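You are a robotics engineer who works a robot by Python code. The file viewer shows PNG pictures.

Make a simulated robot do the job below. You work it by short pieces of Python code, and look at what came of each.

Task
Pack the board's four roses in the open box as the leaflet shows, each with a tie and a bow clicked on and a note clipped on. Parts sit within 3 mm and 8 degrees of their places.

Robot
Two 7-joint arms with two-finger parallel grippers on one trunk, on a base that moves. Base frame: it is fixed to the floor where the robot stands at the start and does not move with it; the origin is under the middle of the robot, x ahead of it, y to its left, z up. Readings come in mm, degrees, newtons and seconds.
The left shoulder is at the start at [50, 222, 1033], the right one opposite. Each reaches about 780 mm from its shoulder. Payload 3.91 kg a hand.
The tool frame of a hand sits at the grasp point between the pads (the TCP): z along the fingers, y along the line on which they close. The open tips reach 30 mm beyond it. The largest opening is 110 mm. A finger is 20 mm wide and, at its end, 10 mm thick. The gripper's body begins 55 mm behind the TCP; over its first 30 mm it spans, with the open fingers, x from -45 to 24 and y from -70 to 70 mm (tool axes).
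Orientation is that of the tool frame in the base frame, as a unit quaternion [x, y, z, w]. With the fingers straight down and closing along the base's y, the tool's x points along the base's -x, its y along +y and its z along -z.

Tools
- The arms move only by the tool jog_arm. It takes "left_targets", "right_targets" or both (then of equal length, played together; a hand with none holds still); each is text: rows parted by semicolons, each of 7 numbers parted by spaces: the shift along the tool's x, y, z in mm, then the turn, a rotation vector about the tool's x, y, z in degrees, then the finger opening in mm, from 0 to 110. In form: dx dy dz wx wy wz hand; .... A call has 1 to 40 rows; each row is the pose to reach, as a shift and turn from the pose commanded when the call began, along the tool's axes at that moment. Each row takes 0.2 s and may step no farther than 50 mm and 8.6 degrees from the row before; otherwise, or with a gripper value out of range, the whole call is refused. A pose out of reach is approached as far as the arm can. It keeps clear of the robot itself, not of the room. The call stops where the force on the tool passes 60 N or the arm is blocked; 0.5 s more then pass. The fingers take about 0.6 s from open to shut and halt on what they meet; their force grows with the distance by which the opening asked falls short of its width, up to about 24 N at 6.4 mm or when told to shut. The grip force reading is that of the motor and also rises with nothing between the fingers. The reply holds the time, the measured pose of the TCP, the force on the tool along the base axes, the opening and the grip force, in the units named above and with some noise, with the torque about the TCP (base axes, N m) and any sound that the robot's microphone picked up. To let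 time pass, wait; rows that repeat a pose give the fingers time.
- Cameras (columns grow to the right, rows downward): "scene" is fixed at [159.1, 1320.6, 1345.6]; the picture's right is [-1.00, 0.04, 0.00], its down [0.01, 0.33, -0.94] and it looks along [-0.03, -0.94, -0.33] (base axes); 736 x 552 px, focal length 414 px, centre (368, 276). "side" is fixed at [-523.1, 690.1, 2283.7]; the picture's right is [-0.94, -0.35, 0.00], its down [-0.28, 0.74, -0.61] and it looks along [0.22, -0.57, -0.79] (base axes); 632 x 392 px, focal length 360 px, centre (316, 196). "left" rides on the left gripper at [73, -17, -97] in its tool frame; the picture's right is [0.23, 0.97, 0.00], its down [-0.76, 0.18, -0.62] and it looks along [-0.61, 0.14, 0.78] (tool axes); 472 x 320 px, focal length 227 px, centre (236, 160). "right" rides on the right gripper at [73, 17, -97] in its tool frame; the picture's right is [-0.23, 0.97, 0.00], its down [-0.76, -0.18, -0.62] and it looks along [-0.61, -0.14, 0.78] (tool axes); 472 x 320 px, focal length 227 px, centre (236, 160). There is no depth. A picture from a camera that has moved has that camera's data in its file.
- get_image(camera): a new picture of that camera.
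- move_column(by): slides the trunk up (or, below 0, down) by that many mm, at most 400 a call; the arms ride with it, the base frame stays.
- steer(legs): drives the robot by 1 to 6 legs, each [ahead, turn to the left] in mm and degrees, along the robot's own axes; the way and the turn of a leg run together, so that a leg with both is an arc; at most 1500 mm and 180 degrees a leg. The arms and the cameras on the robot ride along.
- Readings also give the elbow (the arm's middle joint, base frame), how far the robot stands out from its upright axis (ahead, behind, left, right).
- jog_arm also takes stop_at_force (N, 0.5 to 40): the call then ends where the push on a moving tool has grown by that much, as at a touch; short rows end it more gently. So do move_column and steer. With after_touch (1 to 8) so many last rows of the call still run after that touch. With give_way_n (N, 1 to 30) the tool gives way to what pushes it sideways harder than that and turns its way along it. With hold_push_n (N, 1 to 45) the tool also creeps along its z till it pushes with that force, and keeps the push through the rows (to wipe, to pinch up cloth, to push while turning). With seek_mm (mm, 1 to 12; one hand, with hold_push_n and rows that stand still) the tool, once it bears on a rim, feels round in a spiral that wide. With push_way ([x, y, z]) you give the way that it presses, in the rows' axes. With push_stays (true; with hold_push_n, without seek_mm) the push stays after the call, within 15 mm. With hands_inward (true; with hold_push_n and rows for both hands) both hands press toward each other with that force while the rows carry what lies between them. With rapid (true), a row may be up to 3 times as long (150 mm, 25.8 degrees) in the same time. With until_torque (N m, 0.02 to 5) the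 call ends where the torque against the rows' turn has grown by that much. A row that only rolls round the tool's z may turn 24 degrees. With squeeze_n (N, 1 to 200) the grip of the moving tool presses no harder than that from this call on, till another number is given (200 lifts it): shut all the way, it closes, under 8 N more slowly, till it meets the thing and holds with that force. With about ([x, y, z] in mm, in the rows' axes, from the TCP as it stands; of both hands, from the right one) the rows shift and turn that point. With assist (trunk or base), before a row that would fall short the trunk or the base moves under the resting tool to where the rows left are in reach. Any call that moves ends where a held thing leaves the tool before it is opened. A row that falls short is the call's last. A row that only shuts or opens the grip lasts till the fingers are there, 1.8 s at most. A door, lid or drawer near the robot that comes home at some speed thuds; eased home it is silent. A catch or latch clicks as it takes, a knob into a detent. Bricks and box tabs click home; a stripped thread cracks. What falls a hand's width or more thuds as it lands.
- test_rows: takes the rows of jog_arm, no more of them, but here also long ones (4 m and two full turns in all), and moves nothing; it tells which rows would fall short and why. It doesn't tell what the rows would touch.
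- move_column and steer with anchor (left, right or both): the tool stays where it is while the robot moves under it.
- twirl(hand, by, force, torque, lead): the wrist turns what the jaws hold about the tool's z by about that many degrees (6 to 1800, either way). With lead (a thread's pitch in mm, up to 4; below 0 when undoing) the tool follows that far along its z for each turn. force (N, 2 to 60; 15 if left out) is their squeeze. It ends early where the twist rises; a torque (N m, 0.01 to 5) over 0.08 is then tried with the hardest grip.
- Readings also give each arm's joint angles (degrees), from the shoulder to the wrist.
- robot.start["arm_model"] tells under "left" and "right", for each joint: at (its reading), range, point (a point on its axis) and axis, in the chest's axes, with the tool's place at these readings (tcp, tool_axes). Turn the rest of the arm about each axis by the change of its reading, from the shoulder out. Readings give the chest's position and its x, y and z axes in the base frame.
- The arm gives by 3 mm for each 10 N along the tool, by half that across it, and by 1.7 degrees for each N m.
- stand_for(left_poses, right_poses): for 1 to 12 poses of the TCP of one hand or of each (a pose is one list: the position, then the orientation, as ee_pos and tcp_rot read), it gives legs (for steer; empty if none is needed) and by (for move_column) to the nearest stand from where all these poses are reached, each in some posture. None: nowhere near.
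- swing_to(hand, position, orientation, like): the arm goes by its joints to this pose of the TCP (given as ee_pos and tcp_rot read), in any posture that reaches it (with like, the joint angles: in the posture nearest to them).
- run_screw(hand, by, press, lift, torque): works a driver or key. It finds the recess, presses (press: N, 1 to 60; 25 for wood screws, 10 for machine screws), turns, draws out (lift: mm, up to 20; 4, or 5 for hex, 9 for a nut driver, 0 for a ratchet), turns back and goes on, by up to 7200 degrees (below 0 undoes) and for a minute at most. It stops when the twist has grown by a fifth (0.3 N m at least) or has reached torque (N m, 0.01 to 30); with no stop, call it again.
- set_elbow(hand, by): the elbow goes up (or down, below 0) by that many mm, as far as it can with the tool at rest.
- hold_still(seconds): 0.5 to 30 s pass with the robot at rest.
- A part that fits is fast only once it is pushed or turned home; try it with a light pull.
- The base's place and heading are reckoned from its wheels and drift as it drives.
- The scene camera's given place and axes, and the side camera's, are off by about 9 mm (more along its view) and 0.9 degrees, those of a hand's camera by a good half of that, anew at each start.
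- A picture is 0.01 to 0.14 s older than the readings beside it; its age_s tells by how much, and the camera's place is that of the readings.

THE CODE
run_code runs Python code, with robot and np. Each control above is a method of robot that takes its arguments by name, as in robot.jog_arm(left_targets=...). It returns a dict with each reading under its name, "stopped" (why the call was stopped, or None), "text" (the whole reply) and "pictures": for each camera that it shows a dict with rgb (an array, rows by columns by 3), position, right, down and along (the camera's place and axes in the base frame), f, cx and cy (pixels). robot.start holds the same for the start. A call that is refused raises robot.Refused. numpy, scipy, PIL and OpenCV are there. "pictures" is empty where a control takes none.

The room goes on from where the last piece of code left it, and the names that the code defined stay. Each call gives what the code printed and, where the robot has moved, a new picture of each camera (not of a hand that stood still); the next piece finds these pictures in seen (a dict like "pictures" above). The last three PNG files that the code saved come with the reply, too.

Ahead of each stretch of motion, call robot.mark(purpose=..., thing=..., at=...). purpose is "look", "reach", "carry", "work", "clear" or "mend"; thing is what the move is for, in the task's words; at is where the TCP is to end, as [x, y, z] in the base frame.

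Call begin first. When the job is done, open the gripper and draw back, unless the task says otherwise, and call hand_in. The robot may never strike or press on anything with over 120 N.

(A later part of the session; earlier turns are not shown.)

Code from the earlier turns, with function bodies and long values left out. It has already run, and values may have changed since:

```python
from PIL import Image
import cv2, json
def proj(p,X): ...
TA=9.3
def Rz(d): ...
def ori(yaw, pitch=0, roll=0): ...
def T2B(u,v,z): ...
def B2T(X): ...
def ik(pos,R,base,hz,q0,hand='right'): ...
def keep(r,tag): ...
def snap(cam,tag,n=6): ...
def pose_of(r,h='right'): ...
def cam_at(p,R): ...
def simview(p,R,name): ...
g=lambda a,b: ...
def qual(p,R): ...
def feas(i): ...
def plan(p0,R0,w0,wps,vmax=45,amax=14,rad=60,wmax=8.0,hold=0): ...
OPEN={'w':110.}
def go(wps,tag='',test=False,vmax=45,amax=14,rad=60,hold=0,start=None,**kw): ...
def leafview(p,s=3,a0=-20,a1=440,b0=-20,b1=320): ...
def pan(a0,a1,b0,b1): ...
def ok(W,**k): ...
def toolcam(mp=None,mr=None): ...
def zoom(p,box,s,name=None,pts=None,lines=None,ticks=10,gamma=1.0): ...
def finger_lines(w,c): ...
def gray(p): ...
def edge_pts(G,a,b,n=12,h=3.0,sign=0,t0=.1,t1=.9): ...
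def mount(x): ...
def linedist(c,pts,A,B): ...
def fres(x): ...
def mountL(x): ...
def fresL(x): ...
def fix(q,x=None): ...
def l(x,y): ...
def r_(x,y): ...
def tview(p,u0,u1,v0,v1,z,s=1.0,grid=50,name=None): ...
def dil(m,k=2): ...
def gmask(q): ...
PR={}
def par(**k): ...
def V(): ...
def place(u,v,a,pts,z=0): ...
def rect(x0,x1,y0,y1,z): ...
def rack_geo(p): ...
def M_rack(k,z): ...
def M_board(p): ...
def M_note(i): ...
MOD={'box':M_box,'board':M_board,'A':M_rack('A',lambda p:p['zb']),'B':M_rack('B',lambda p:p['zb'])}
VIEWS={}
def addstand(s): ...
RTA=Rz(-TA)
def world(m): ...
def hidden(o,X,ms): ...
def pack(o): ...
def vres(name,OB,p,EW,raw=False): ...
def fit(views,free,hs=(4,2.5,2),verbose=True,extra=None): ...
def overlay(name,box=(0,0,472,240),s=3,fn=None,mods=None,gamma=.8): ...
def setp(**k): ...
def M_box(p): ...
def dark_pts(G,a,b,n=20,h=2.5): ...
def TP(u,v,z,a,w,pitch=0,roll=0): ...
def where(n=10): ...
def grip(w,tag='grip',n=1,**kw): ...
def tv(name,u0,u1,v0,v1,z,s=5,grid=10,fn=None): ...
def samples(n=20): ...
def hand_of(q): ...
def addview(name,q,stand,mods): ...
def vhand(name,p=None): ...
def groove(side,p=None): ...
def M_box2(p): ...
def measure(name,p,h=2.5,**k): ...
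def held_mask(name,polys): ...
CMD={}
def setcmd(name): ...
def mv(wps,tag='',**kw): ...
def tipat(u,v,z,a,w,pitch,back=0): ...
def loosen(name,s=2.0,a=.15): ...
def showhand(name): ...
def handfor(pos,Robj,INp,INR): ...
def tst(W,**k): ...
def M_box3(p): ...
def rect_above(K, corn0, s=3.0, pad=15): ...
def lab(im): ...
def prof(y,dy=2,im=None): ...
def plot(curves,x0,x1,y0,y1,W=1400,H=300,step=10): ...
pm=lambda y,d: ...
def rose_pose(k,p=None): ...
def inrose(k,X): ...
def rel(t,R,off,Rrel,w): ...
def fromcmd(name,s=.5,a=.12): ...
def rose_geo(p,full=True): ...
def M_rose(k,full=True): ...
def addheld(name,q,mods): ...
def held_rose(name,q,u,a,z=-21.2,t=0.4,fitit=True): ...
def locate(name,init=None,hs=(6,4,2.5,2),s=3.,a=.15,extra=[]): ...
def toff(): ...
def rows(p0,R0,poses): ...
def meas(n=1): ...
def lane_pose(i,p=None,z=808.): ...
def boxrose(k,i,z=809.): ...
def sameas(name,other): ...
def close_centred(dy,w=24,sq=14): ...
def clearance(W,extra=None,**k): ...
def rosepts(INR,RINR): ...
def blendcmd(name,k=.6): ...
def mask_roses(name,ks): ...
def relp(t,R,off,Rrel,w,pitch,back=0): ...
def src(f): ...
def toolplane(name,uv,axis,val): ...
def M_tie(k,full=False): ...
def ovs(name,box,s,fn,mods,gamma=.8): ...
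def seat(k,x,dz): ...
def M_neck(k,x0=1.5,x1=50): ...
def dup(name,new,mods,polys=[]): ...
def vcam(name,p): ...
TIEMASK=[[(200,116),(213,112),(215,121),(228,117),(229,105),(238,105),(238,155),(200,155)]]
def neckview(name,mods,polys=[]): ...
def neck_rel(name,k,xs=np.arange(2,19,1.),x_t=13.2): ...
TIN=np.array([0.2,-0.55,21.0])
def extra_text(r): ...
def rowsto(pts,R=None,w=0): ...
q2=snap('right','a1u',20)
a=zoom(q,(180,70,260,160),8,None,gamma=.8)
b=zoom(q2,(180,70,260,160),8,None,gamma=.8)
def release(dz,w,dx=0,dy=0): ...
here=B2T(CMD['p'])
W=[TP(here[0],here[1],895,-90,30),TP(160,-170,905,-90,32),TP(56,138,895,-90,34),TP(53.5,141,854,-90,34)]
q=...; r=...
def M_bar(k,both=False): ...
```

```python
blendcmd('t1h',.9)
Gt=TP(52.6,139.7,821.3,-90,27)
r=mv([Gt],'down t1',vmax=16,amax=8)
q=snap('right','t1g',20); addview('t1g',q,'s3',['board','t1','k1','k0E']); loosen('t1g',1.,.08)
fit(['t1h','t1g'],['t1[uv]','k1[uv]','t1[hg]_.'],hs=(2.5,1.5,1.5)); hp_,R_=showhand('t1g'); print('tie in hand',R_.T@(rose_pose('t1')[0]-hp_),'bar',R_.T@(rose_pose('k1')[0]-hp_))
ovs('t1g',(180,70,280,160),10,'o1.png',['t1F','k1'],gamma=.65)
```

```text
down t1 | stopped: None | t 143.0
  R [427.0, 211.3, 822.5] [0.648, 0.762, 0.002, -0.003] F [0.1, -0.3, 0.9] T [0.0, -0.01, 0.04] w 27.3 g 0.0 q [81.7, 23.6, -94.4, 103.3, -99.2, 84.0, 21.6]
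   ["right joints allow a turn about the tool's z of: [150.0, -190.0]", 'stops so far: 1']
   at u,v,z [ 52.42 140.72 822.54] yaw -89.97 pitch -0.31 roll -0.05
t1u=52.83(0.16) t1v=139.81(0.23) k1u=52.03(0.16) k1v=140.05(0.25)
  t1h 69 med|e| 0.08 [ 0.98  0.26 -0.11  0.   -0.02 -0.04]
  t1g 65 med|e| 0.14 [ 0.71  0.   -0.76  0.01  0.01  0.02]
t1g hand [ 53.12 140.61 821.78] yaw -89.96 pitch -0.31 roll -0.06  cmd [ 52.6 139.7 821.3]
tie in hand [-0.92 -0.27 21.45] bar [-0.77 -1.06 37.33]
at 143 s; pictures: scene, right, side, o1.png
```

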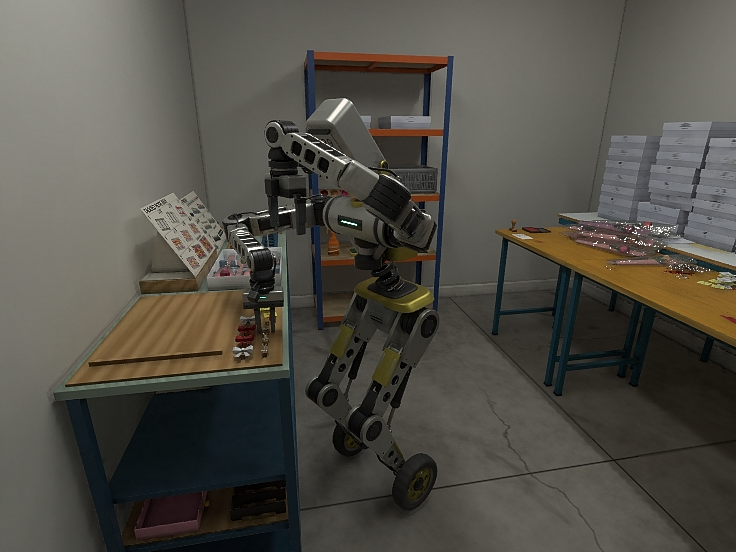

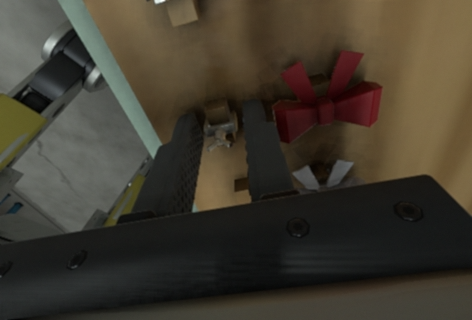

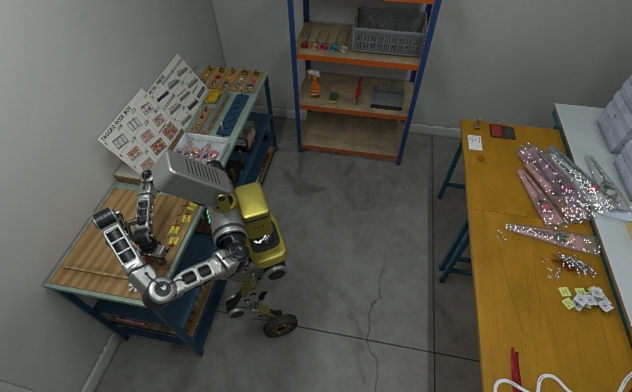

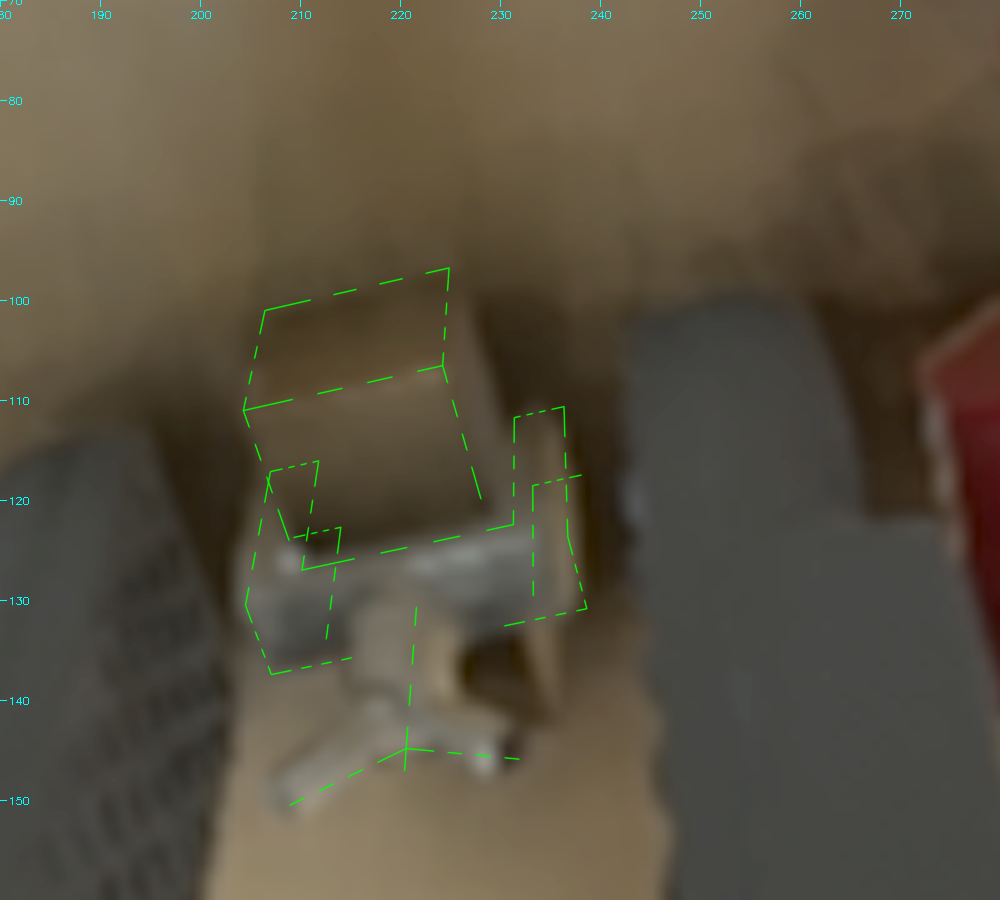

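```python
def tie_carry(i,lane,nm,label):
    k='q%d'%lane; s_,a_=seat(k,13.2,8.0); here=B2T(CMD['p']); Rh=ori(TA-90); tgt=s_-RTA@Rh@TIN
    W=[TP(here[0],here[1],875,-90,0),TP(max(140,(here[0]+tgt[0])/2),-170,905,-90,0),TP(tgt[0],tgt[1],905,-90,0),TP(tgt[0],tgt[1],tgt[2]+23,-90,0)]
    assert clearance(W)>10 and tst(W,rad=35)
    robot.mark(purpose='carry',thing=label,at=[float(x) for x in T2B(*tgt)])
    r=mv(W,'carry',rad=35); boxview(nm,TIEMASK)
def tiemask_placed(name):
    p=V(); c=vcam(name,p); polys=[]
    for k,x,hx,hy,z0,z1 in PLACED:
        t,R=rose_pose(k); R=Rz(p[k+'a']); X=t+np.array([[x+sx*hx,sy*hy,z] for sx in(-1,1) for sy in(-1,1) for z in(z0,z1)])@R.T
        if ((X-c['position'])@c['along']).min()>10: polys.append(cv2.convexHull(np.clip(proj(c,X),-3000,3000).astype(np.int32))[:,0])
    return polys
PLACED=[('q1',13.2,4,11,-9,27)]
def boxview(nm,polys,n=20,necks=(1,2,3,4)):
    q=snap('right',nm,n); addview(nm,q,'s3',['box','G','J']); mask_roses(nm,['q1','q2','q3','q4']); pl=list(polys)+tiemask_placed(nm); held_mask(nm,pl); neckview(nm,['N%d'%i for i in necks],pl); loosen(nm,1.5,.1); return q
r=grip(0,'grip t1',n=1,squeeze_n=22); assert 15<r['right_width']<19.5
TIN=np.array([-0.9,-0.55,21.45])
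tie_carry(1,2,'a2h','second tie')
fit(['a2h','a2hN'],['a2h_.'],hs=(3.5,2.5,1.8,1.5)); hp_,R_=showhand('a2h')
overlay('a2h',(0,0,472,240),3,fn='o1.png',mods=['box','G','J','N1','N2','N3','N4'])
addheld('a2t',VIEWS['a2h']['q'],[]); setp(Tu=-TIN[0],Tv=TIN[1],Tz=-TIN[2]); ovs('a2t',(185,80,255,160),12,'o2.png',['TF'],gamma=.8)
```

```text
grip t1 | stopped: None | t 143.5
  R [427.0, 211.4, 822.4] [0.648, 0.762, 0.002, -0.003] F [0.3, 0.1, 0.2] T [-0.02, 0.0, -0.01] w 17.3 g 24.0 q [81.7, 23.6, -94.4, 103.3, -99.2, 84.0, 21.6]
19 every row is in reach
carry | stopped: None | t 147.8
  R [652.8, -365.8, 863.4] [0.647, 0.762, -0.001, 0.001] F [-0.5, 0.2, -1.2] T [0.02, -0.03, 0.0] w 17.3 g 23.6 q [88.2, 116.1, -95.4, 93.3, -89.7, 82.9, -81.7]
   ["right joints allow a turn about the tool's z of: [250.0, -90.0]", 'stops so far: 1']
   at u,v,z [ 182.72 -464.8   862.6 ] yaw -89.89 pitch 0.09 roll -0.01

  a2h 101 med|e| 0.16 [ 0.32 -0.3   0.09  0.02  0.05 -0.02]
  a2hN 98 med|e| 0.39 [0. 0. 0. 0. 0. 0.]
a2h hand [ 182.98 -465.14  862.69] yaw -89.91 pitch 0.06 roll -0.06  cmd [ 181.06 -465.12  861.45]
at 148 s; pictures: scene, right, side, o1.png, o2.png
```

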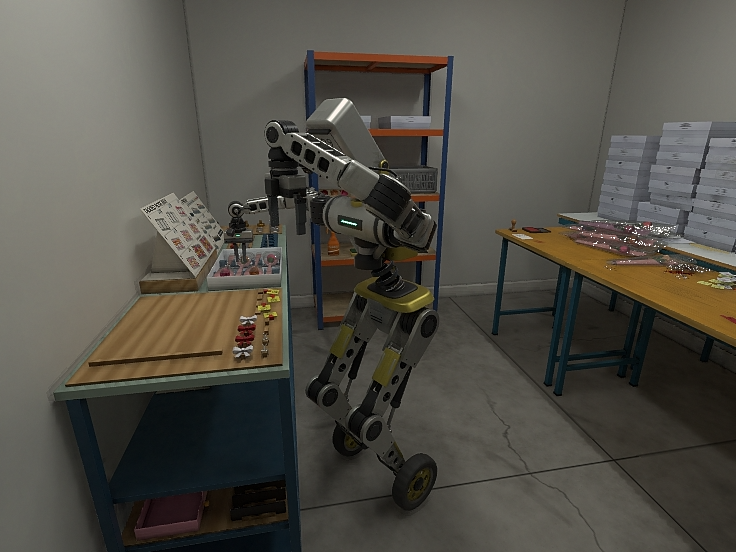

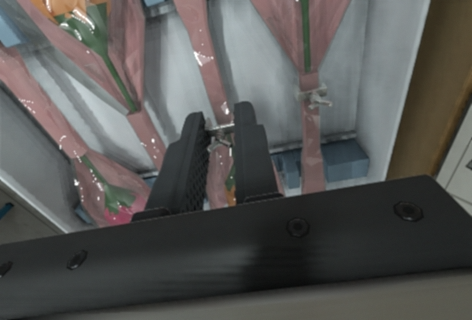

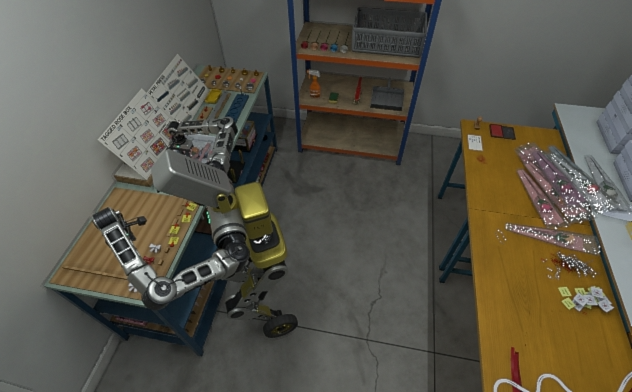

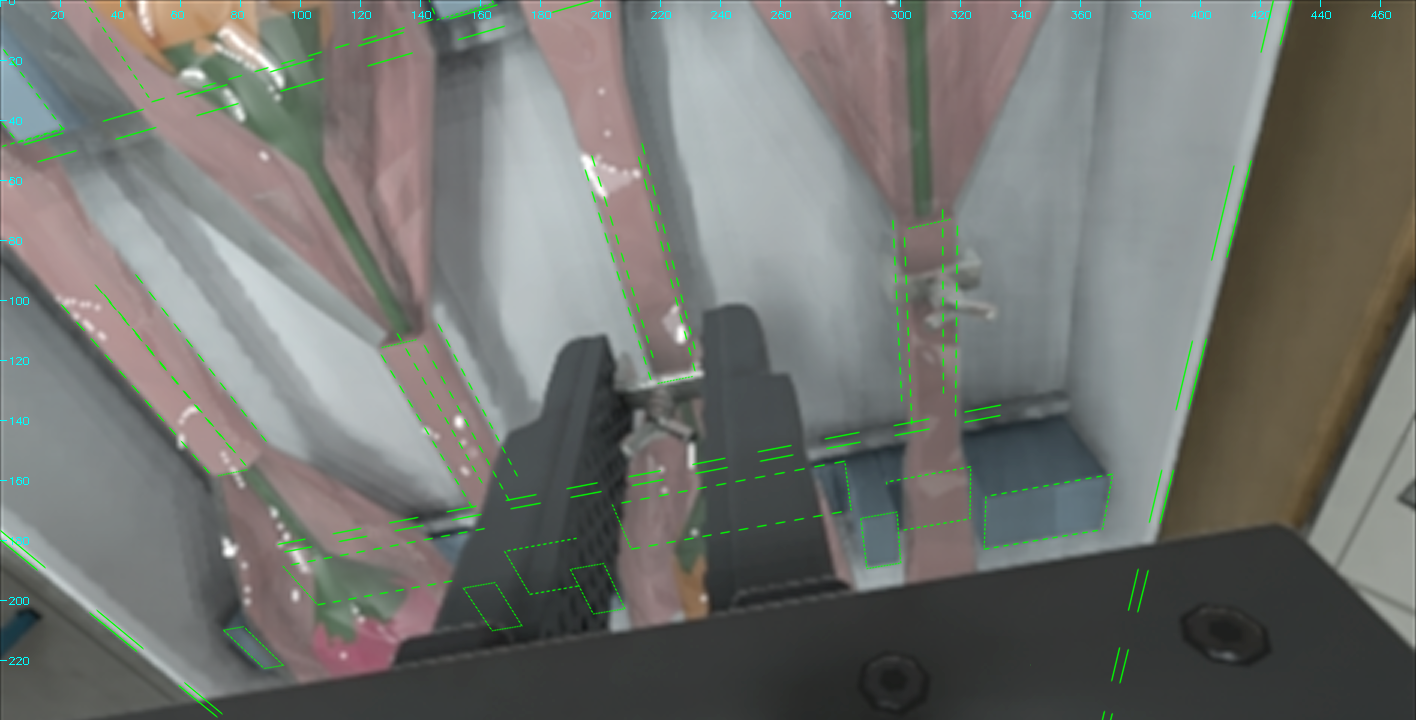

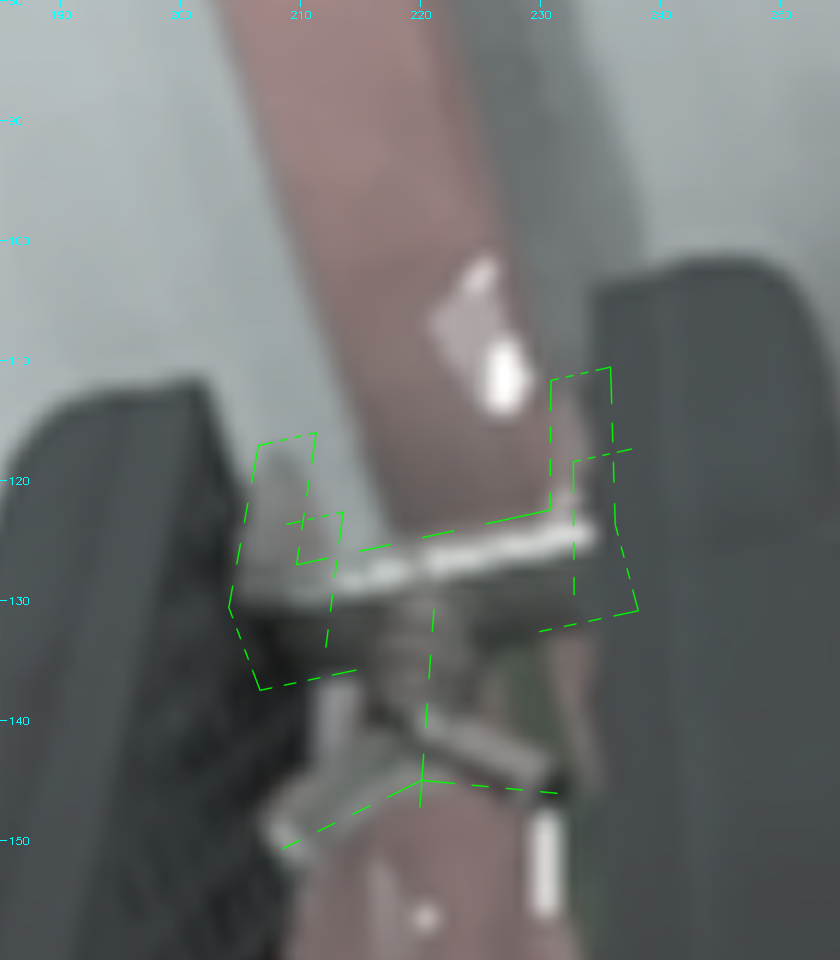

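```python
o=neck_rel('a2h','q2',np.arange(6,46,2.)); print(np.c_[o,o[:,1:].mean(1)].round(2).T)
```

```text
[[ 6.    8.   10.   12.   14.   16.   18.   20.   22.   24.   26.   28.   30.   32.   34.   36.   38.   40.   42.   44.  ]
 [  nan   nan -5.86 -5.91 -5.35 -5.18 -5.17 -5.18 -5.18 -5.2  -5.12 -5.14 -5.1  -5.12 -5.14 -5.15 -5.11 -5.06 -5.46 -5.3 ]
 [  nan   nan   nan  4.51  4.53  4.57  4.64  4.63  4.66  4.65  4.72  4.71  4.69  4.7   4.7   4.73  4.71  4.75  4.85  4.66]
 [  nan   nan   nan -0.7  -0.41 -0.3  -0.27 -0.27 -0.26 -0.27 -0.2  -0.22 -0.21 -0.21 -0.22 -0.21 -0.2  -0.16 -0.3  -0.32]]
at 148 s; pictures: none, as the robot has not moved
```

```python
def push_on(name,tgt,Rh,label,deep=5.5,guard=9,kb=.9):
    blendcmd(name,kb); h=B2T(CMD['p'])[2]-tgt[2]
    dzs=[h-3]+[d for d in (17,14,11.5,9,6.5,4,2,0,-1.5,-3,-4.3) if d<h-5]+[-deep]
    pts=[tgt+[0,0,dz] for dz in dzs]
    robot.mark(purpose='work',thing=label,at=[float(x) for x in T2B(*tgt)])
    r=robot.jog_arm(right_targets=rowsto(pts,Rh),stop_at_force=guard); keep(r,'press'); extra_text(r); where()
    if r['stopped']: CMD['p']=meas()[0]; CMD['R']=Rh
    else: CMD['p'],CMD['R']=T2B(*pts[-1]),Rh
    return r
TIN=np.array([-0.95,-0.45,21.45]); s_,a_=seat('q2',13.2,7.5); s_[0]+=.3; Rh=ori(TA-90.3); tgt=s_-RTA@Rh@TIN; print(tgt)
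r=push_on('a2h',tgt,Rh,'second tie',deep=4.8)
q=boxview('a2p',TIEMASK,necks=(1,3,4)); fit(['a2p','a2pN'],['a2p_.'],hs=(3.5,2.5,1.8,1.5)); hp_,R_=showhand('a2p'); print('tie in rose',Rz(PR['q2a'][0]).T@(hp_+R_@TIN-rose_pose('q2')[0]))
ovs('a2p',(170,70,280,190),8,'o1.png',['N2'])
```

```text
[ 181.26 -465.07  837.95]
press | stopped: stopped in row 13 (right hand): the force on the tool changed by as much as was asked; the commanded pose now lies on the row's line, as far along as the tool got | t 150.9
  R [650.5, -364.9, 838.4] [0.651, 0.759, 0.0, 0.0] F [0.8, -0.5, 1.5] T [0.02, 0.05, 0.02] w 17.3 g 23.6 q [87.2, 115.8, -99.6, 93.3, -89.5, 77.8, -81.0]
['heard: snap', 'stops so far: 1', "stopped in row 13 (right hand): the force on the tool changed by as much as was asked; the commanded pose now lies on the row's line, as far along as the tool got"]
   at u,v,z [ 179.75 -463.49  838.35] yaw -90.40 pitch 0.00 roll -0.02

  a2p 49 med|e| 0.13 [ 0.27 -0.76 -0.42 -0.02  0.07 -0.12]
  a2pN 64 med|e| 0.29 [0. 0. 0. 0. 0. 0.]
a2p hand [ 179.89 -464.28  837.93] yaw -90.52 pitch 0.01 roll -0.09  cmd [ 179.75 -463.49  838.35]
tie in rose [13.97  1.12  7.21]
at 151 s; pictures: scene, right, side, o1.png
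```

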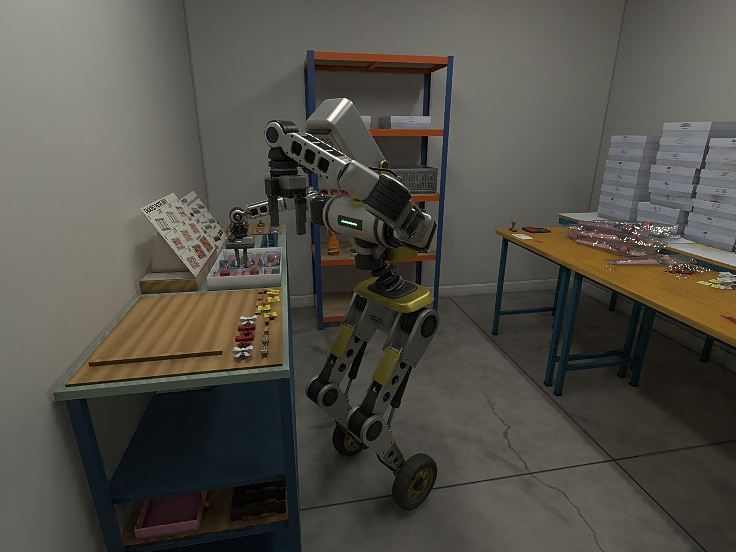

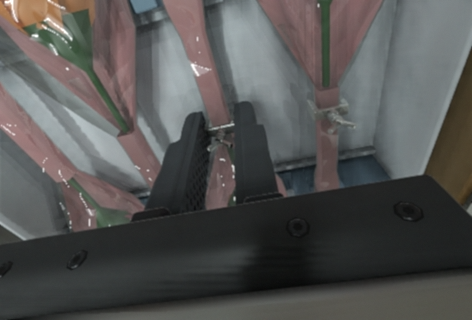

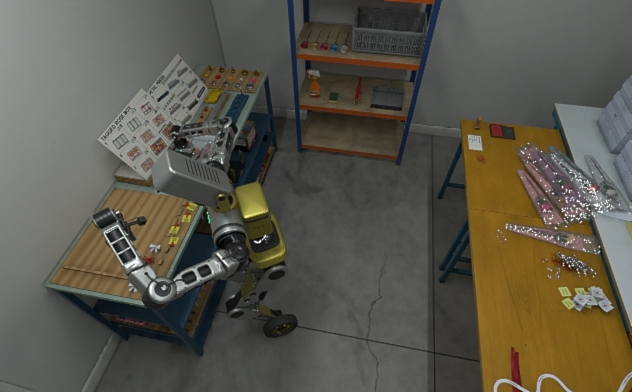

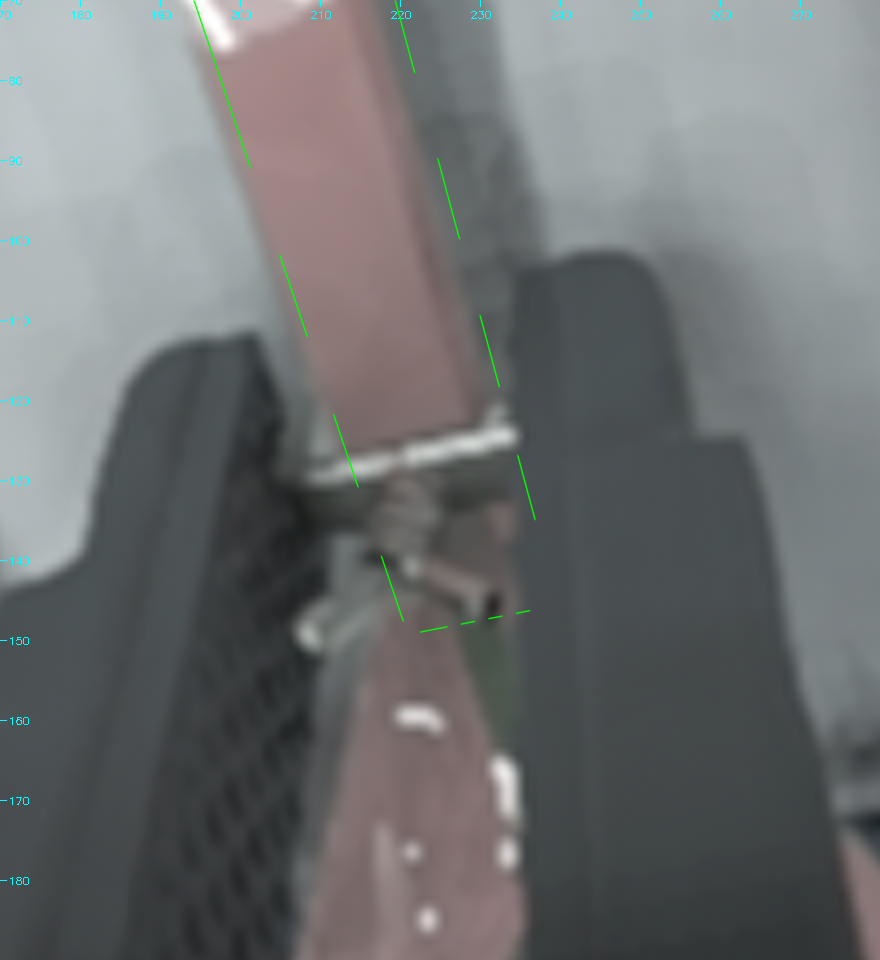

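```python
def pull(nm,prev,dz=4.5,dx=0,dy=0,box=(180,70,260,160),polys=None,necks=()):
    r=robot.jog_arm(right_targets='%.2f %.2f %.2f 0 0 0 0; %.2f %.2f %.2f 0 0 0 0'%(dx/2,dy/2,-dz*.6,dx,dy,-dz)); CMD['p']=CMD['p']+CMD['R']@[dx,dy,-dz]; keep(r,'pull'); extra_text(r)
    q=boxview(nm,TIEMASK if polys is None else polys,12,necks=necks); fit([nm]+([nm+'N'] if necks else []),[nm+'_.'],hs=(3.5,2.5,1.8,1.5),verbose=False); showhand(nm)
    s=640//(box[2]-box[0]); a=zoom(VIEWS[prev]['q'],box,s,None,gamma=.8); b=zoom(q,box,s,None,gamma=.8); Image.fromarray(np.hstack([a,b])).save('o1.png')
pull('a2u','a2p',dz=4.5,dx=-.3,dy=.8,box=(170,40,260,190),necks=(1,3,4))
```

```text
pull | stopped: None | t 151.6
  R [651.3, -364.9, 840.7] [0.651, 0.759, -0.001, 0.0] F [0.2, -0.9, -0.1] T [0.03, -0.02, -0.01] w 17.3 g 24.2 q [87.1, 115.7, -98.9, 93.2, -89.4, 78.4, -81.0]
['stops so far: 1']
a2u hand [ 180.95 -464.44  841.42] yaw -90.47 pitch 0.07 roll -0.09  cmd [ 180.54 -463.79  842.85]
at 152 s; pictures: scene, right, side, o1.png
```

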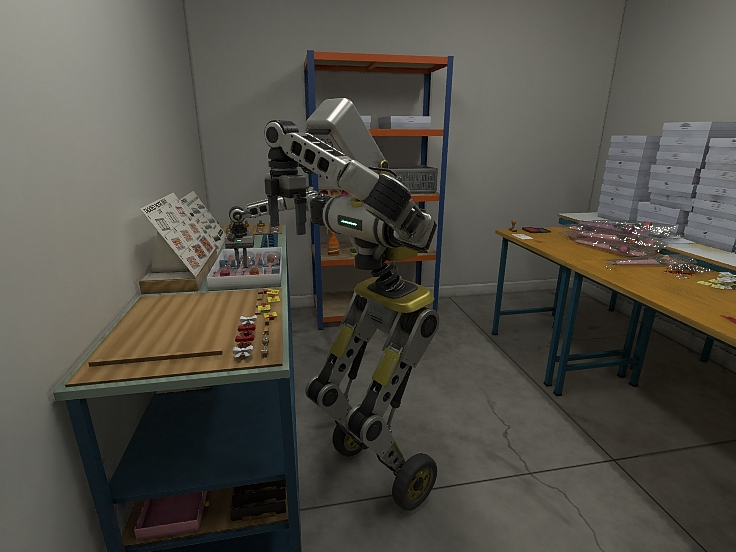

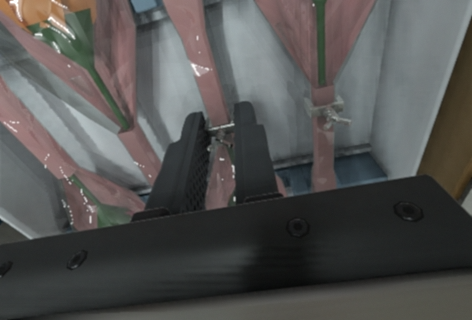

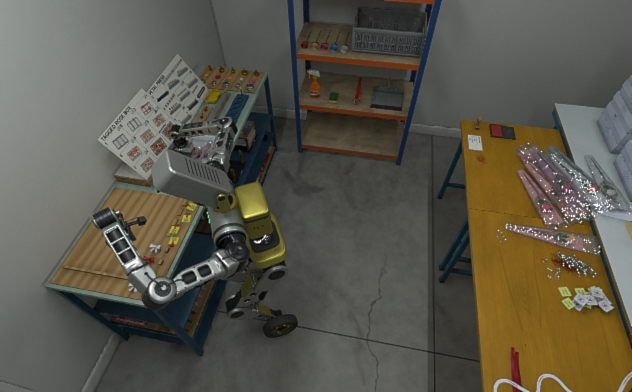

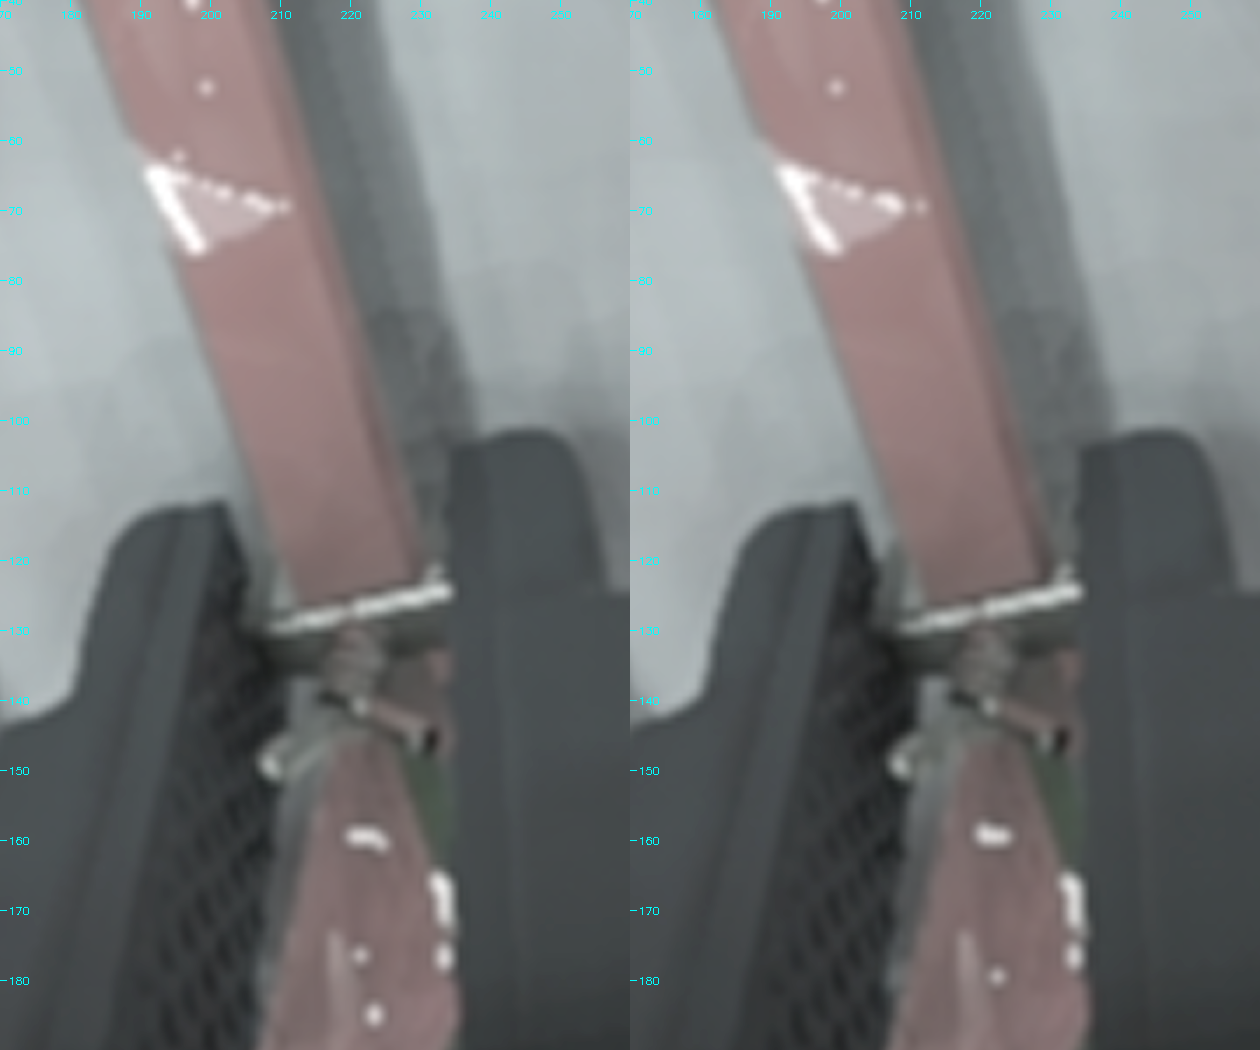

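```python
def goto_tie(i,label,u,v):
    here=B2T(CMD['p'])
    W=[TP(here[0],here[1],895,-90,30),TP(max(140,(here[0]+u)/2),-170,905,-90,32),TP(u+2,v-3,895,-90,34),TP(u,v,854,-90,34)]
    assert clearance(W)>10 and tst(W,rad=40)
    robot.mark(purpose='reach',thing=label,at=[float(x) for x in T2B(u,v,821)])
    r=mv(W,'to tie',rad=40); nm='t%dh'%i
    q=snap('right',nm,20); addview(nm,q,'s3',['board','t%d'%i,'k%d'%i,'k%dE'%(i-1)]); loosen(nm,1.,.1)
    ovs(nm,(170,60,270,190),8,'o1.png',['t%dF'%i,'k%d'%i,'k%dE'%(i-1)])
robot.mark(purpose='clear',thing='second tie',at=[float(x) for x in CMD['p']+[0,0,60]])
release(4.6,29,dx=0,dy=.4); PLACED.append(('q2',13.9,4,11,-9,27))
q=boxview('a2o',[],12); ovs('a2o',(170,70,280,170),8,'o2.png',[])
setp(t2u=51.2,k2u=51.0,t2v=205.3,k2v=205.5)
goto_tie(2,'third tie',51.2,205.4)
```

```text
release | stopped: None | t 152.6
  R [651.5, -364.4, 837.5] [0.651, 0.759, 0.0, 0.0] F [-0.4, -0.2, 0.5] T [0.02, 0.01, 0.03] w 29.3 g 0.1 q [86.9, 115.5, -99.7, 93.0, -89.3, 77.5, -81.0]
['right_mean force: [-0.02, 0.01, 0.25]', 'stops so far: 1']
21 every row is in reach
to tie | stopped: None | t 157.2
  R [416.0, 275.5, 853.4] [0.648, 0.761, 0.002, 0.0] F [0.6, 1.1, 0.5] T [-0.01, 0.02, 0.01] w 33.5 g 0.0 q [85.0, 11.7, -91.4, 88.8, -95.0, 87.5, 18.6]
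   ["right joints allow a turn about the tool's z of: [150.0, -190.0]", 'stops so far: 1']
   at u,v,z [ 51.48 205.81 853.26] yaw -90.06 pitch -0.12 roll 0.13
at 157 s; pictures: scene, right, side, o2.png, o1.png
```

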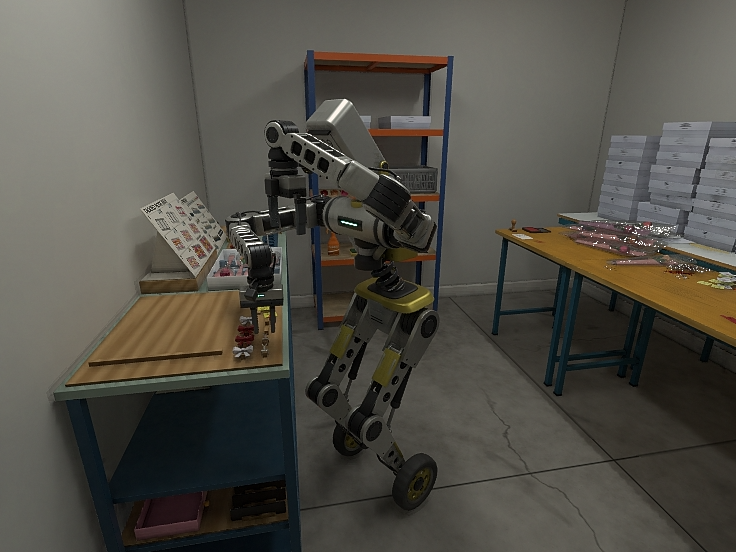

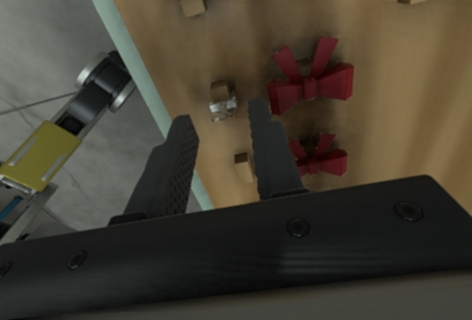

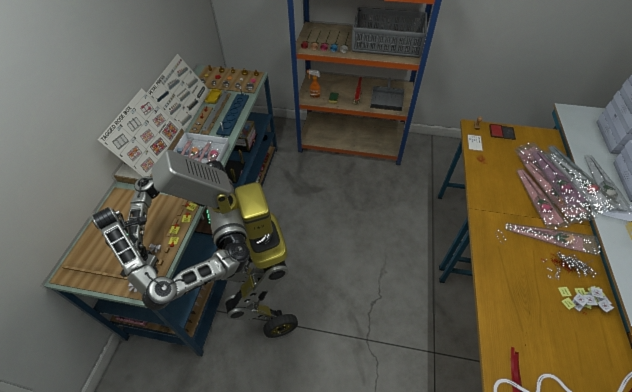

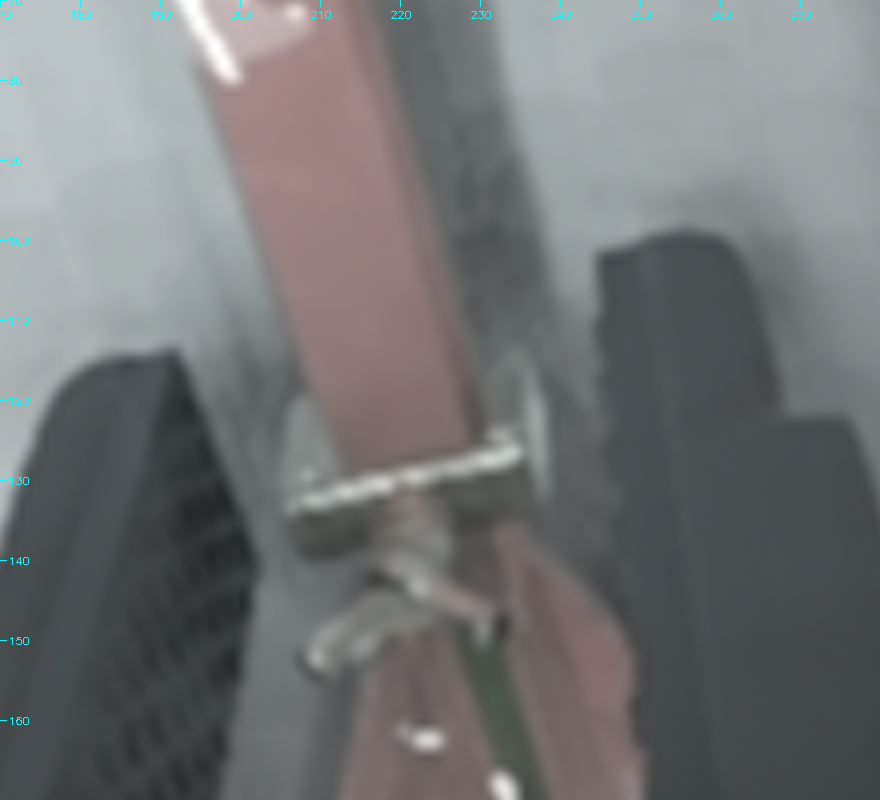

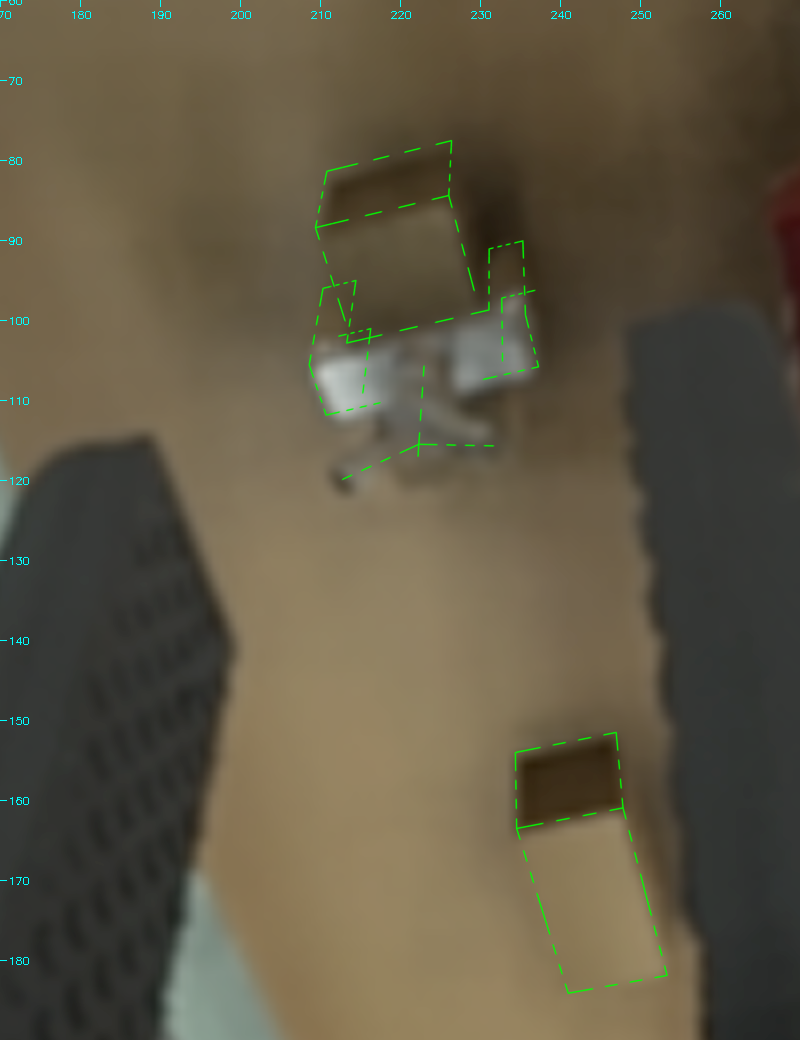

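```python
VIEWS['a2oN']['mods']=['N1','N3','N4']; fit(['a2o','a2oN'],['a2o_.'],hs=(3.5,2.5,1.8,1.5)); showhand('a2o')
def tie_down(i):
    nm='t%dh'%i; fit([nm],['t%d[uv]'%i,'k%d[uv]'%i,nm+'_.'],hs=(2.5,1.5,1.5)); showhand(nm); blendcmd(nm,.8); p=V()
    u=(p['t%du'%i]+p['k%du'%i])/2+.3; v=(p['t%dv'%i]+p['k%dv'%i])/2-.2
    r=mv([TP(u,v,821.2,-90,27)],'down',vmax=16,amax=8); g='t%dg'%i
    q=snap('right',g,20); addview(g,q,'s3',VIEWS[nm]['mods']); loosen(g,1.,.08)
    fit([nm,g],['t%d[uv]'%i,'k%d[uv]'%i,'t%d[hg]_.'%i],hs=(2.5,1.5,1.5)); hp_,R_=showhand(g); o=R_.T@(rose_pose('t%d'%i)[0]-hp_); print('tie in hand',o,'bar',R_.T@(rose_pose('k%d'%i)[0]-hp_))
    ovs(g,(180,70,280,160),10,'o1.png',['t%dF'%i,'k%d'%i],gamma=.65); return o
o=tie_down(2)
```

```text
a2o 43 med|e| 0.12 [ 0.16 -0.54  0.01 -0.02  0.07 -0.13]
  a2oN 55 med|e| 0.27 [0. 0. 0. 0. 0. 0.]
a2o hand [ 180.87 -464.35  836.88] yaw -90.53 pitch 0.03 roll -0.11  cmd [ 51.2 205.4 854. ]
t2u=51.32(0.24) t2v=205.10(0.30) k2u=51.21(0.20) k2v=205.21(0.32)
  t2h 68 med|e| 0.10 [ 0.11  0.4  -0.17  0.   -0.01 -0.03]
t2h hand [ 51.65 206.19 853.09] yaw -90.10 pitch -0.12 roll 0.14  cmd [ 51.2 205.4 854. ]
down | stopped: None | t 158.6
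  R [416.2, 274.3, 822.0] [0.649, 0.761, 0.002, 0.0] F [0.2, 0.9, 0.7] T [0.03, 0.01, 0.02] w 27.5 g 0.0 q [82.0, 11.7, -93.6, 88.0, -97.8, 84.5, 18.3]
   ["right joints allow a turn about the tool's z of: [170.0, -190.0]", 'stops so far: 1']
   at u,v,z [ 51.09 204.33 821.72] yaw -90.03 pitch -0.09 roll 0.11
t2u=51.57(0.17) t2v=205.13(0.23) k2u=50.98(0.14) k2v=205.13(0.25)
  t2h 68 med|e| 0.13 [ 0.02  0.29 -0.33 -0.   -0.02 -0.02]
  t2g 65 med|e| 0.10 [ 0.36  0.04 -0.81  0.    0.   -0.01]
t2g hand [ 51.46 204.31 820.92] yaw -90.04 pitch -0.09 roll 0.11  cmd [ 51.57 204.95 821.2 ]
tie in hand [ 0.79  0.07 20.58] bar [ 0.76 -0.55 36.46]
at 159 s; pictures: scene, right, side, o1.png
```

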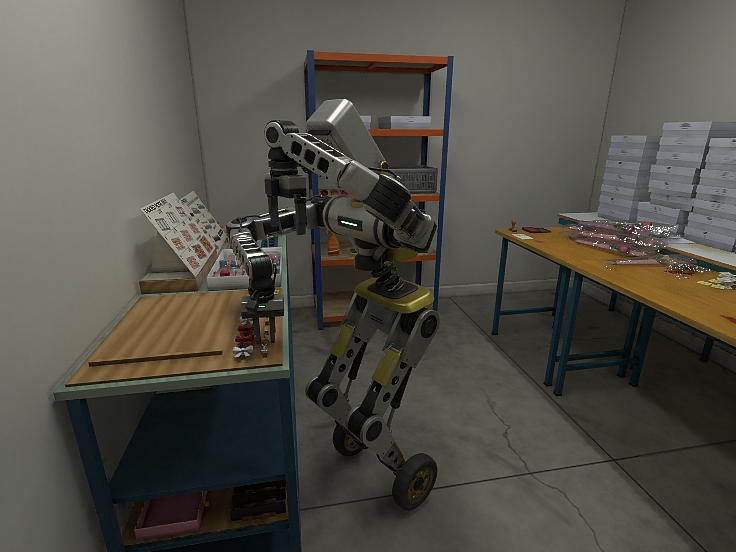

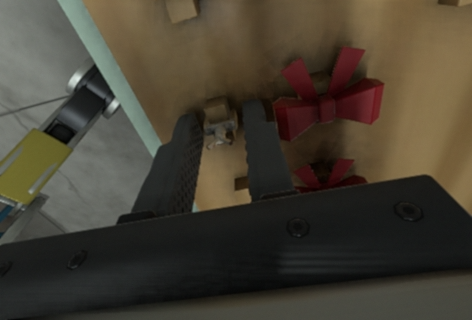

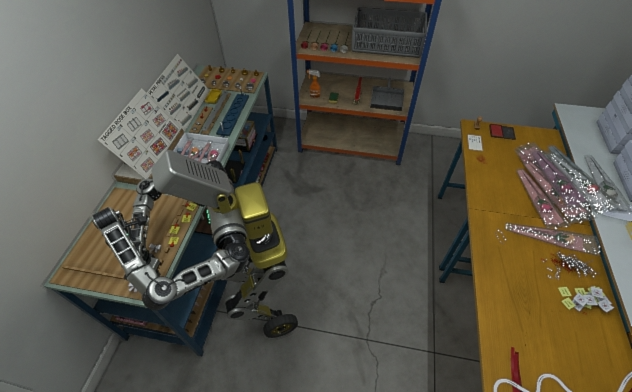

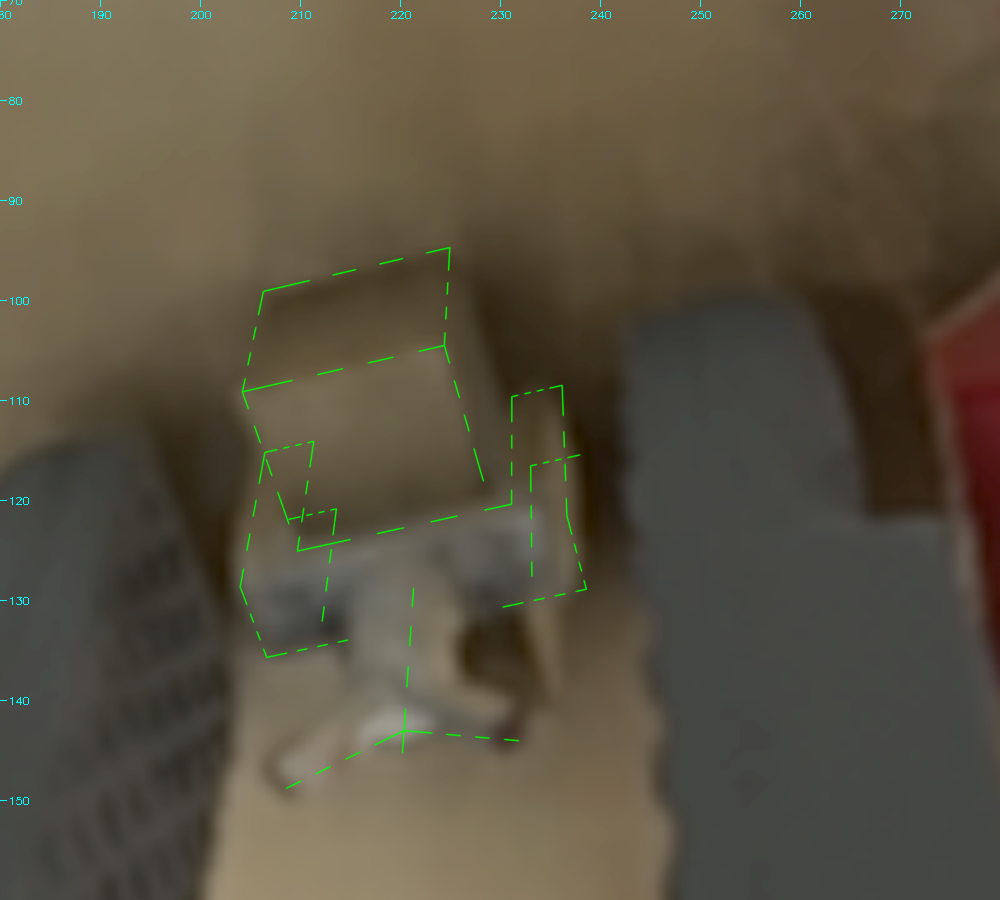

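```python
r=grip(0,'grip t2',n=1,squeeze_n=22); assert 15<r['right_width']<19.5
TIN=np.array([0.78,-0.45,20.6])
tie_carry(2,3,'a3h','third tie')
VIEWS['a3hN']['mods']=['N3','N4','N1']
fit(['a3h','a3hN'],['a3h_.'],hs=(3.5,2.5,1.8,1.5)); hp_,R_=showhand('a3h')
overlay('a3h',(0,0,472,240),3,fn='o1.png',mods=['box','G','J','N1','N2','N3','N4'])
addheld('a3t',VIEWS['a3h']['q'],[]); setp(Tu=-TIN[0],Tv=TIN[1],Tz=-TIN[2]); ovs('a3t',(185,70,255,160),11,'o2.png',['TF'],gamma=.8)
o=neck_rel('a3h','q3',np.arange(2,16,1.)); print(np.c_[o,o[:,1:].mean(1)].round(2).T)
```

```text
grip t2 | stopped: None | t 159.2
  R [416.1, 274.4, 822.1] [0.649, 0.761, 0.002, 0.0] F [-0.1, -0.1, -0.5] T [0.01, 0.05, -0.02] w 17.4 g 24.0 q [82.0, 11.6, -93.6, 88.0, -97.8, 84.5, 18.3]
21 every row is in reach
carry | stopped: None | t 163.9
  R [594.9, -382.4, 860.7] [0.649, 0.761, 0.002, 0.0] F [-0.1, 0.1, 0.0] T [0.0, 0.01, 0.0] w 17.4 g 23.8 q [89.1, 127.7, -96.7, 103.9, -91.2, 82.6, -82.4]
   ["right joints allow a turn about the tool's z of: [250.0, -90.0]", 'stops so far: 1']
   at u,v,z [ 123.04 -471.33  860.95] yaw -90.10 pitch -0.12 roll 0.13

  a3h 93 med|e| 0.43 [ 0.47 -0.52  0.42  0.05  0.23 -0.04]
  a3hN 72 med|e| 0.37 [0. 0. 0. 0. 0. 0.]
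a3h hand [ 123.43 -471.91  861.37] yaw -90.15 pitch -0.20 roll -0.09  cmd [ 124.1  -469.98  860.6 ]
[[ 2.    3.    4.    5.    6.    7.    8.    9.   10.   11.   12.   13.   14.   15.  ]
 [-4.82 -4.79 -4.81 -4.8  -4.82 -4.82 -4.88 -4.85 -4.83 -4.78 -4.82 -4.82 -4.79 -4.83]
 [ 5.36  5.39  5.39  5.36  5.31  5.28  5.31  5.31  5.26  5.19  5.21  5.26  5.27  5.25]
 [ 0.27  0.3   0.29  0.28  0.24  0.23  0.22  0.23  0.22  0.21  0.2   0.22  0.24  0.21]]
at 164 s; pictures: scene, right, side, o1.png, o2.png
```

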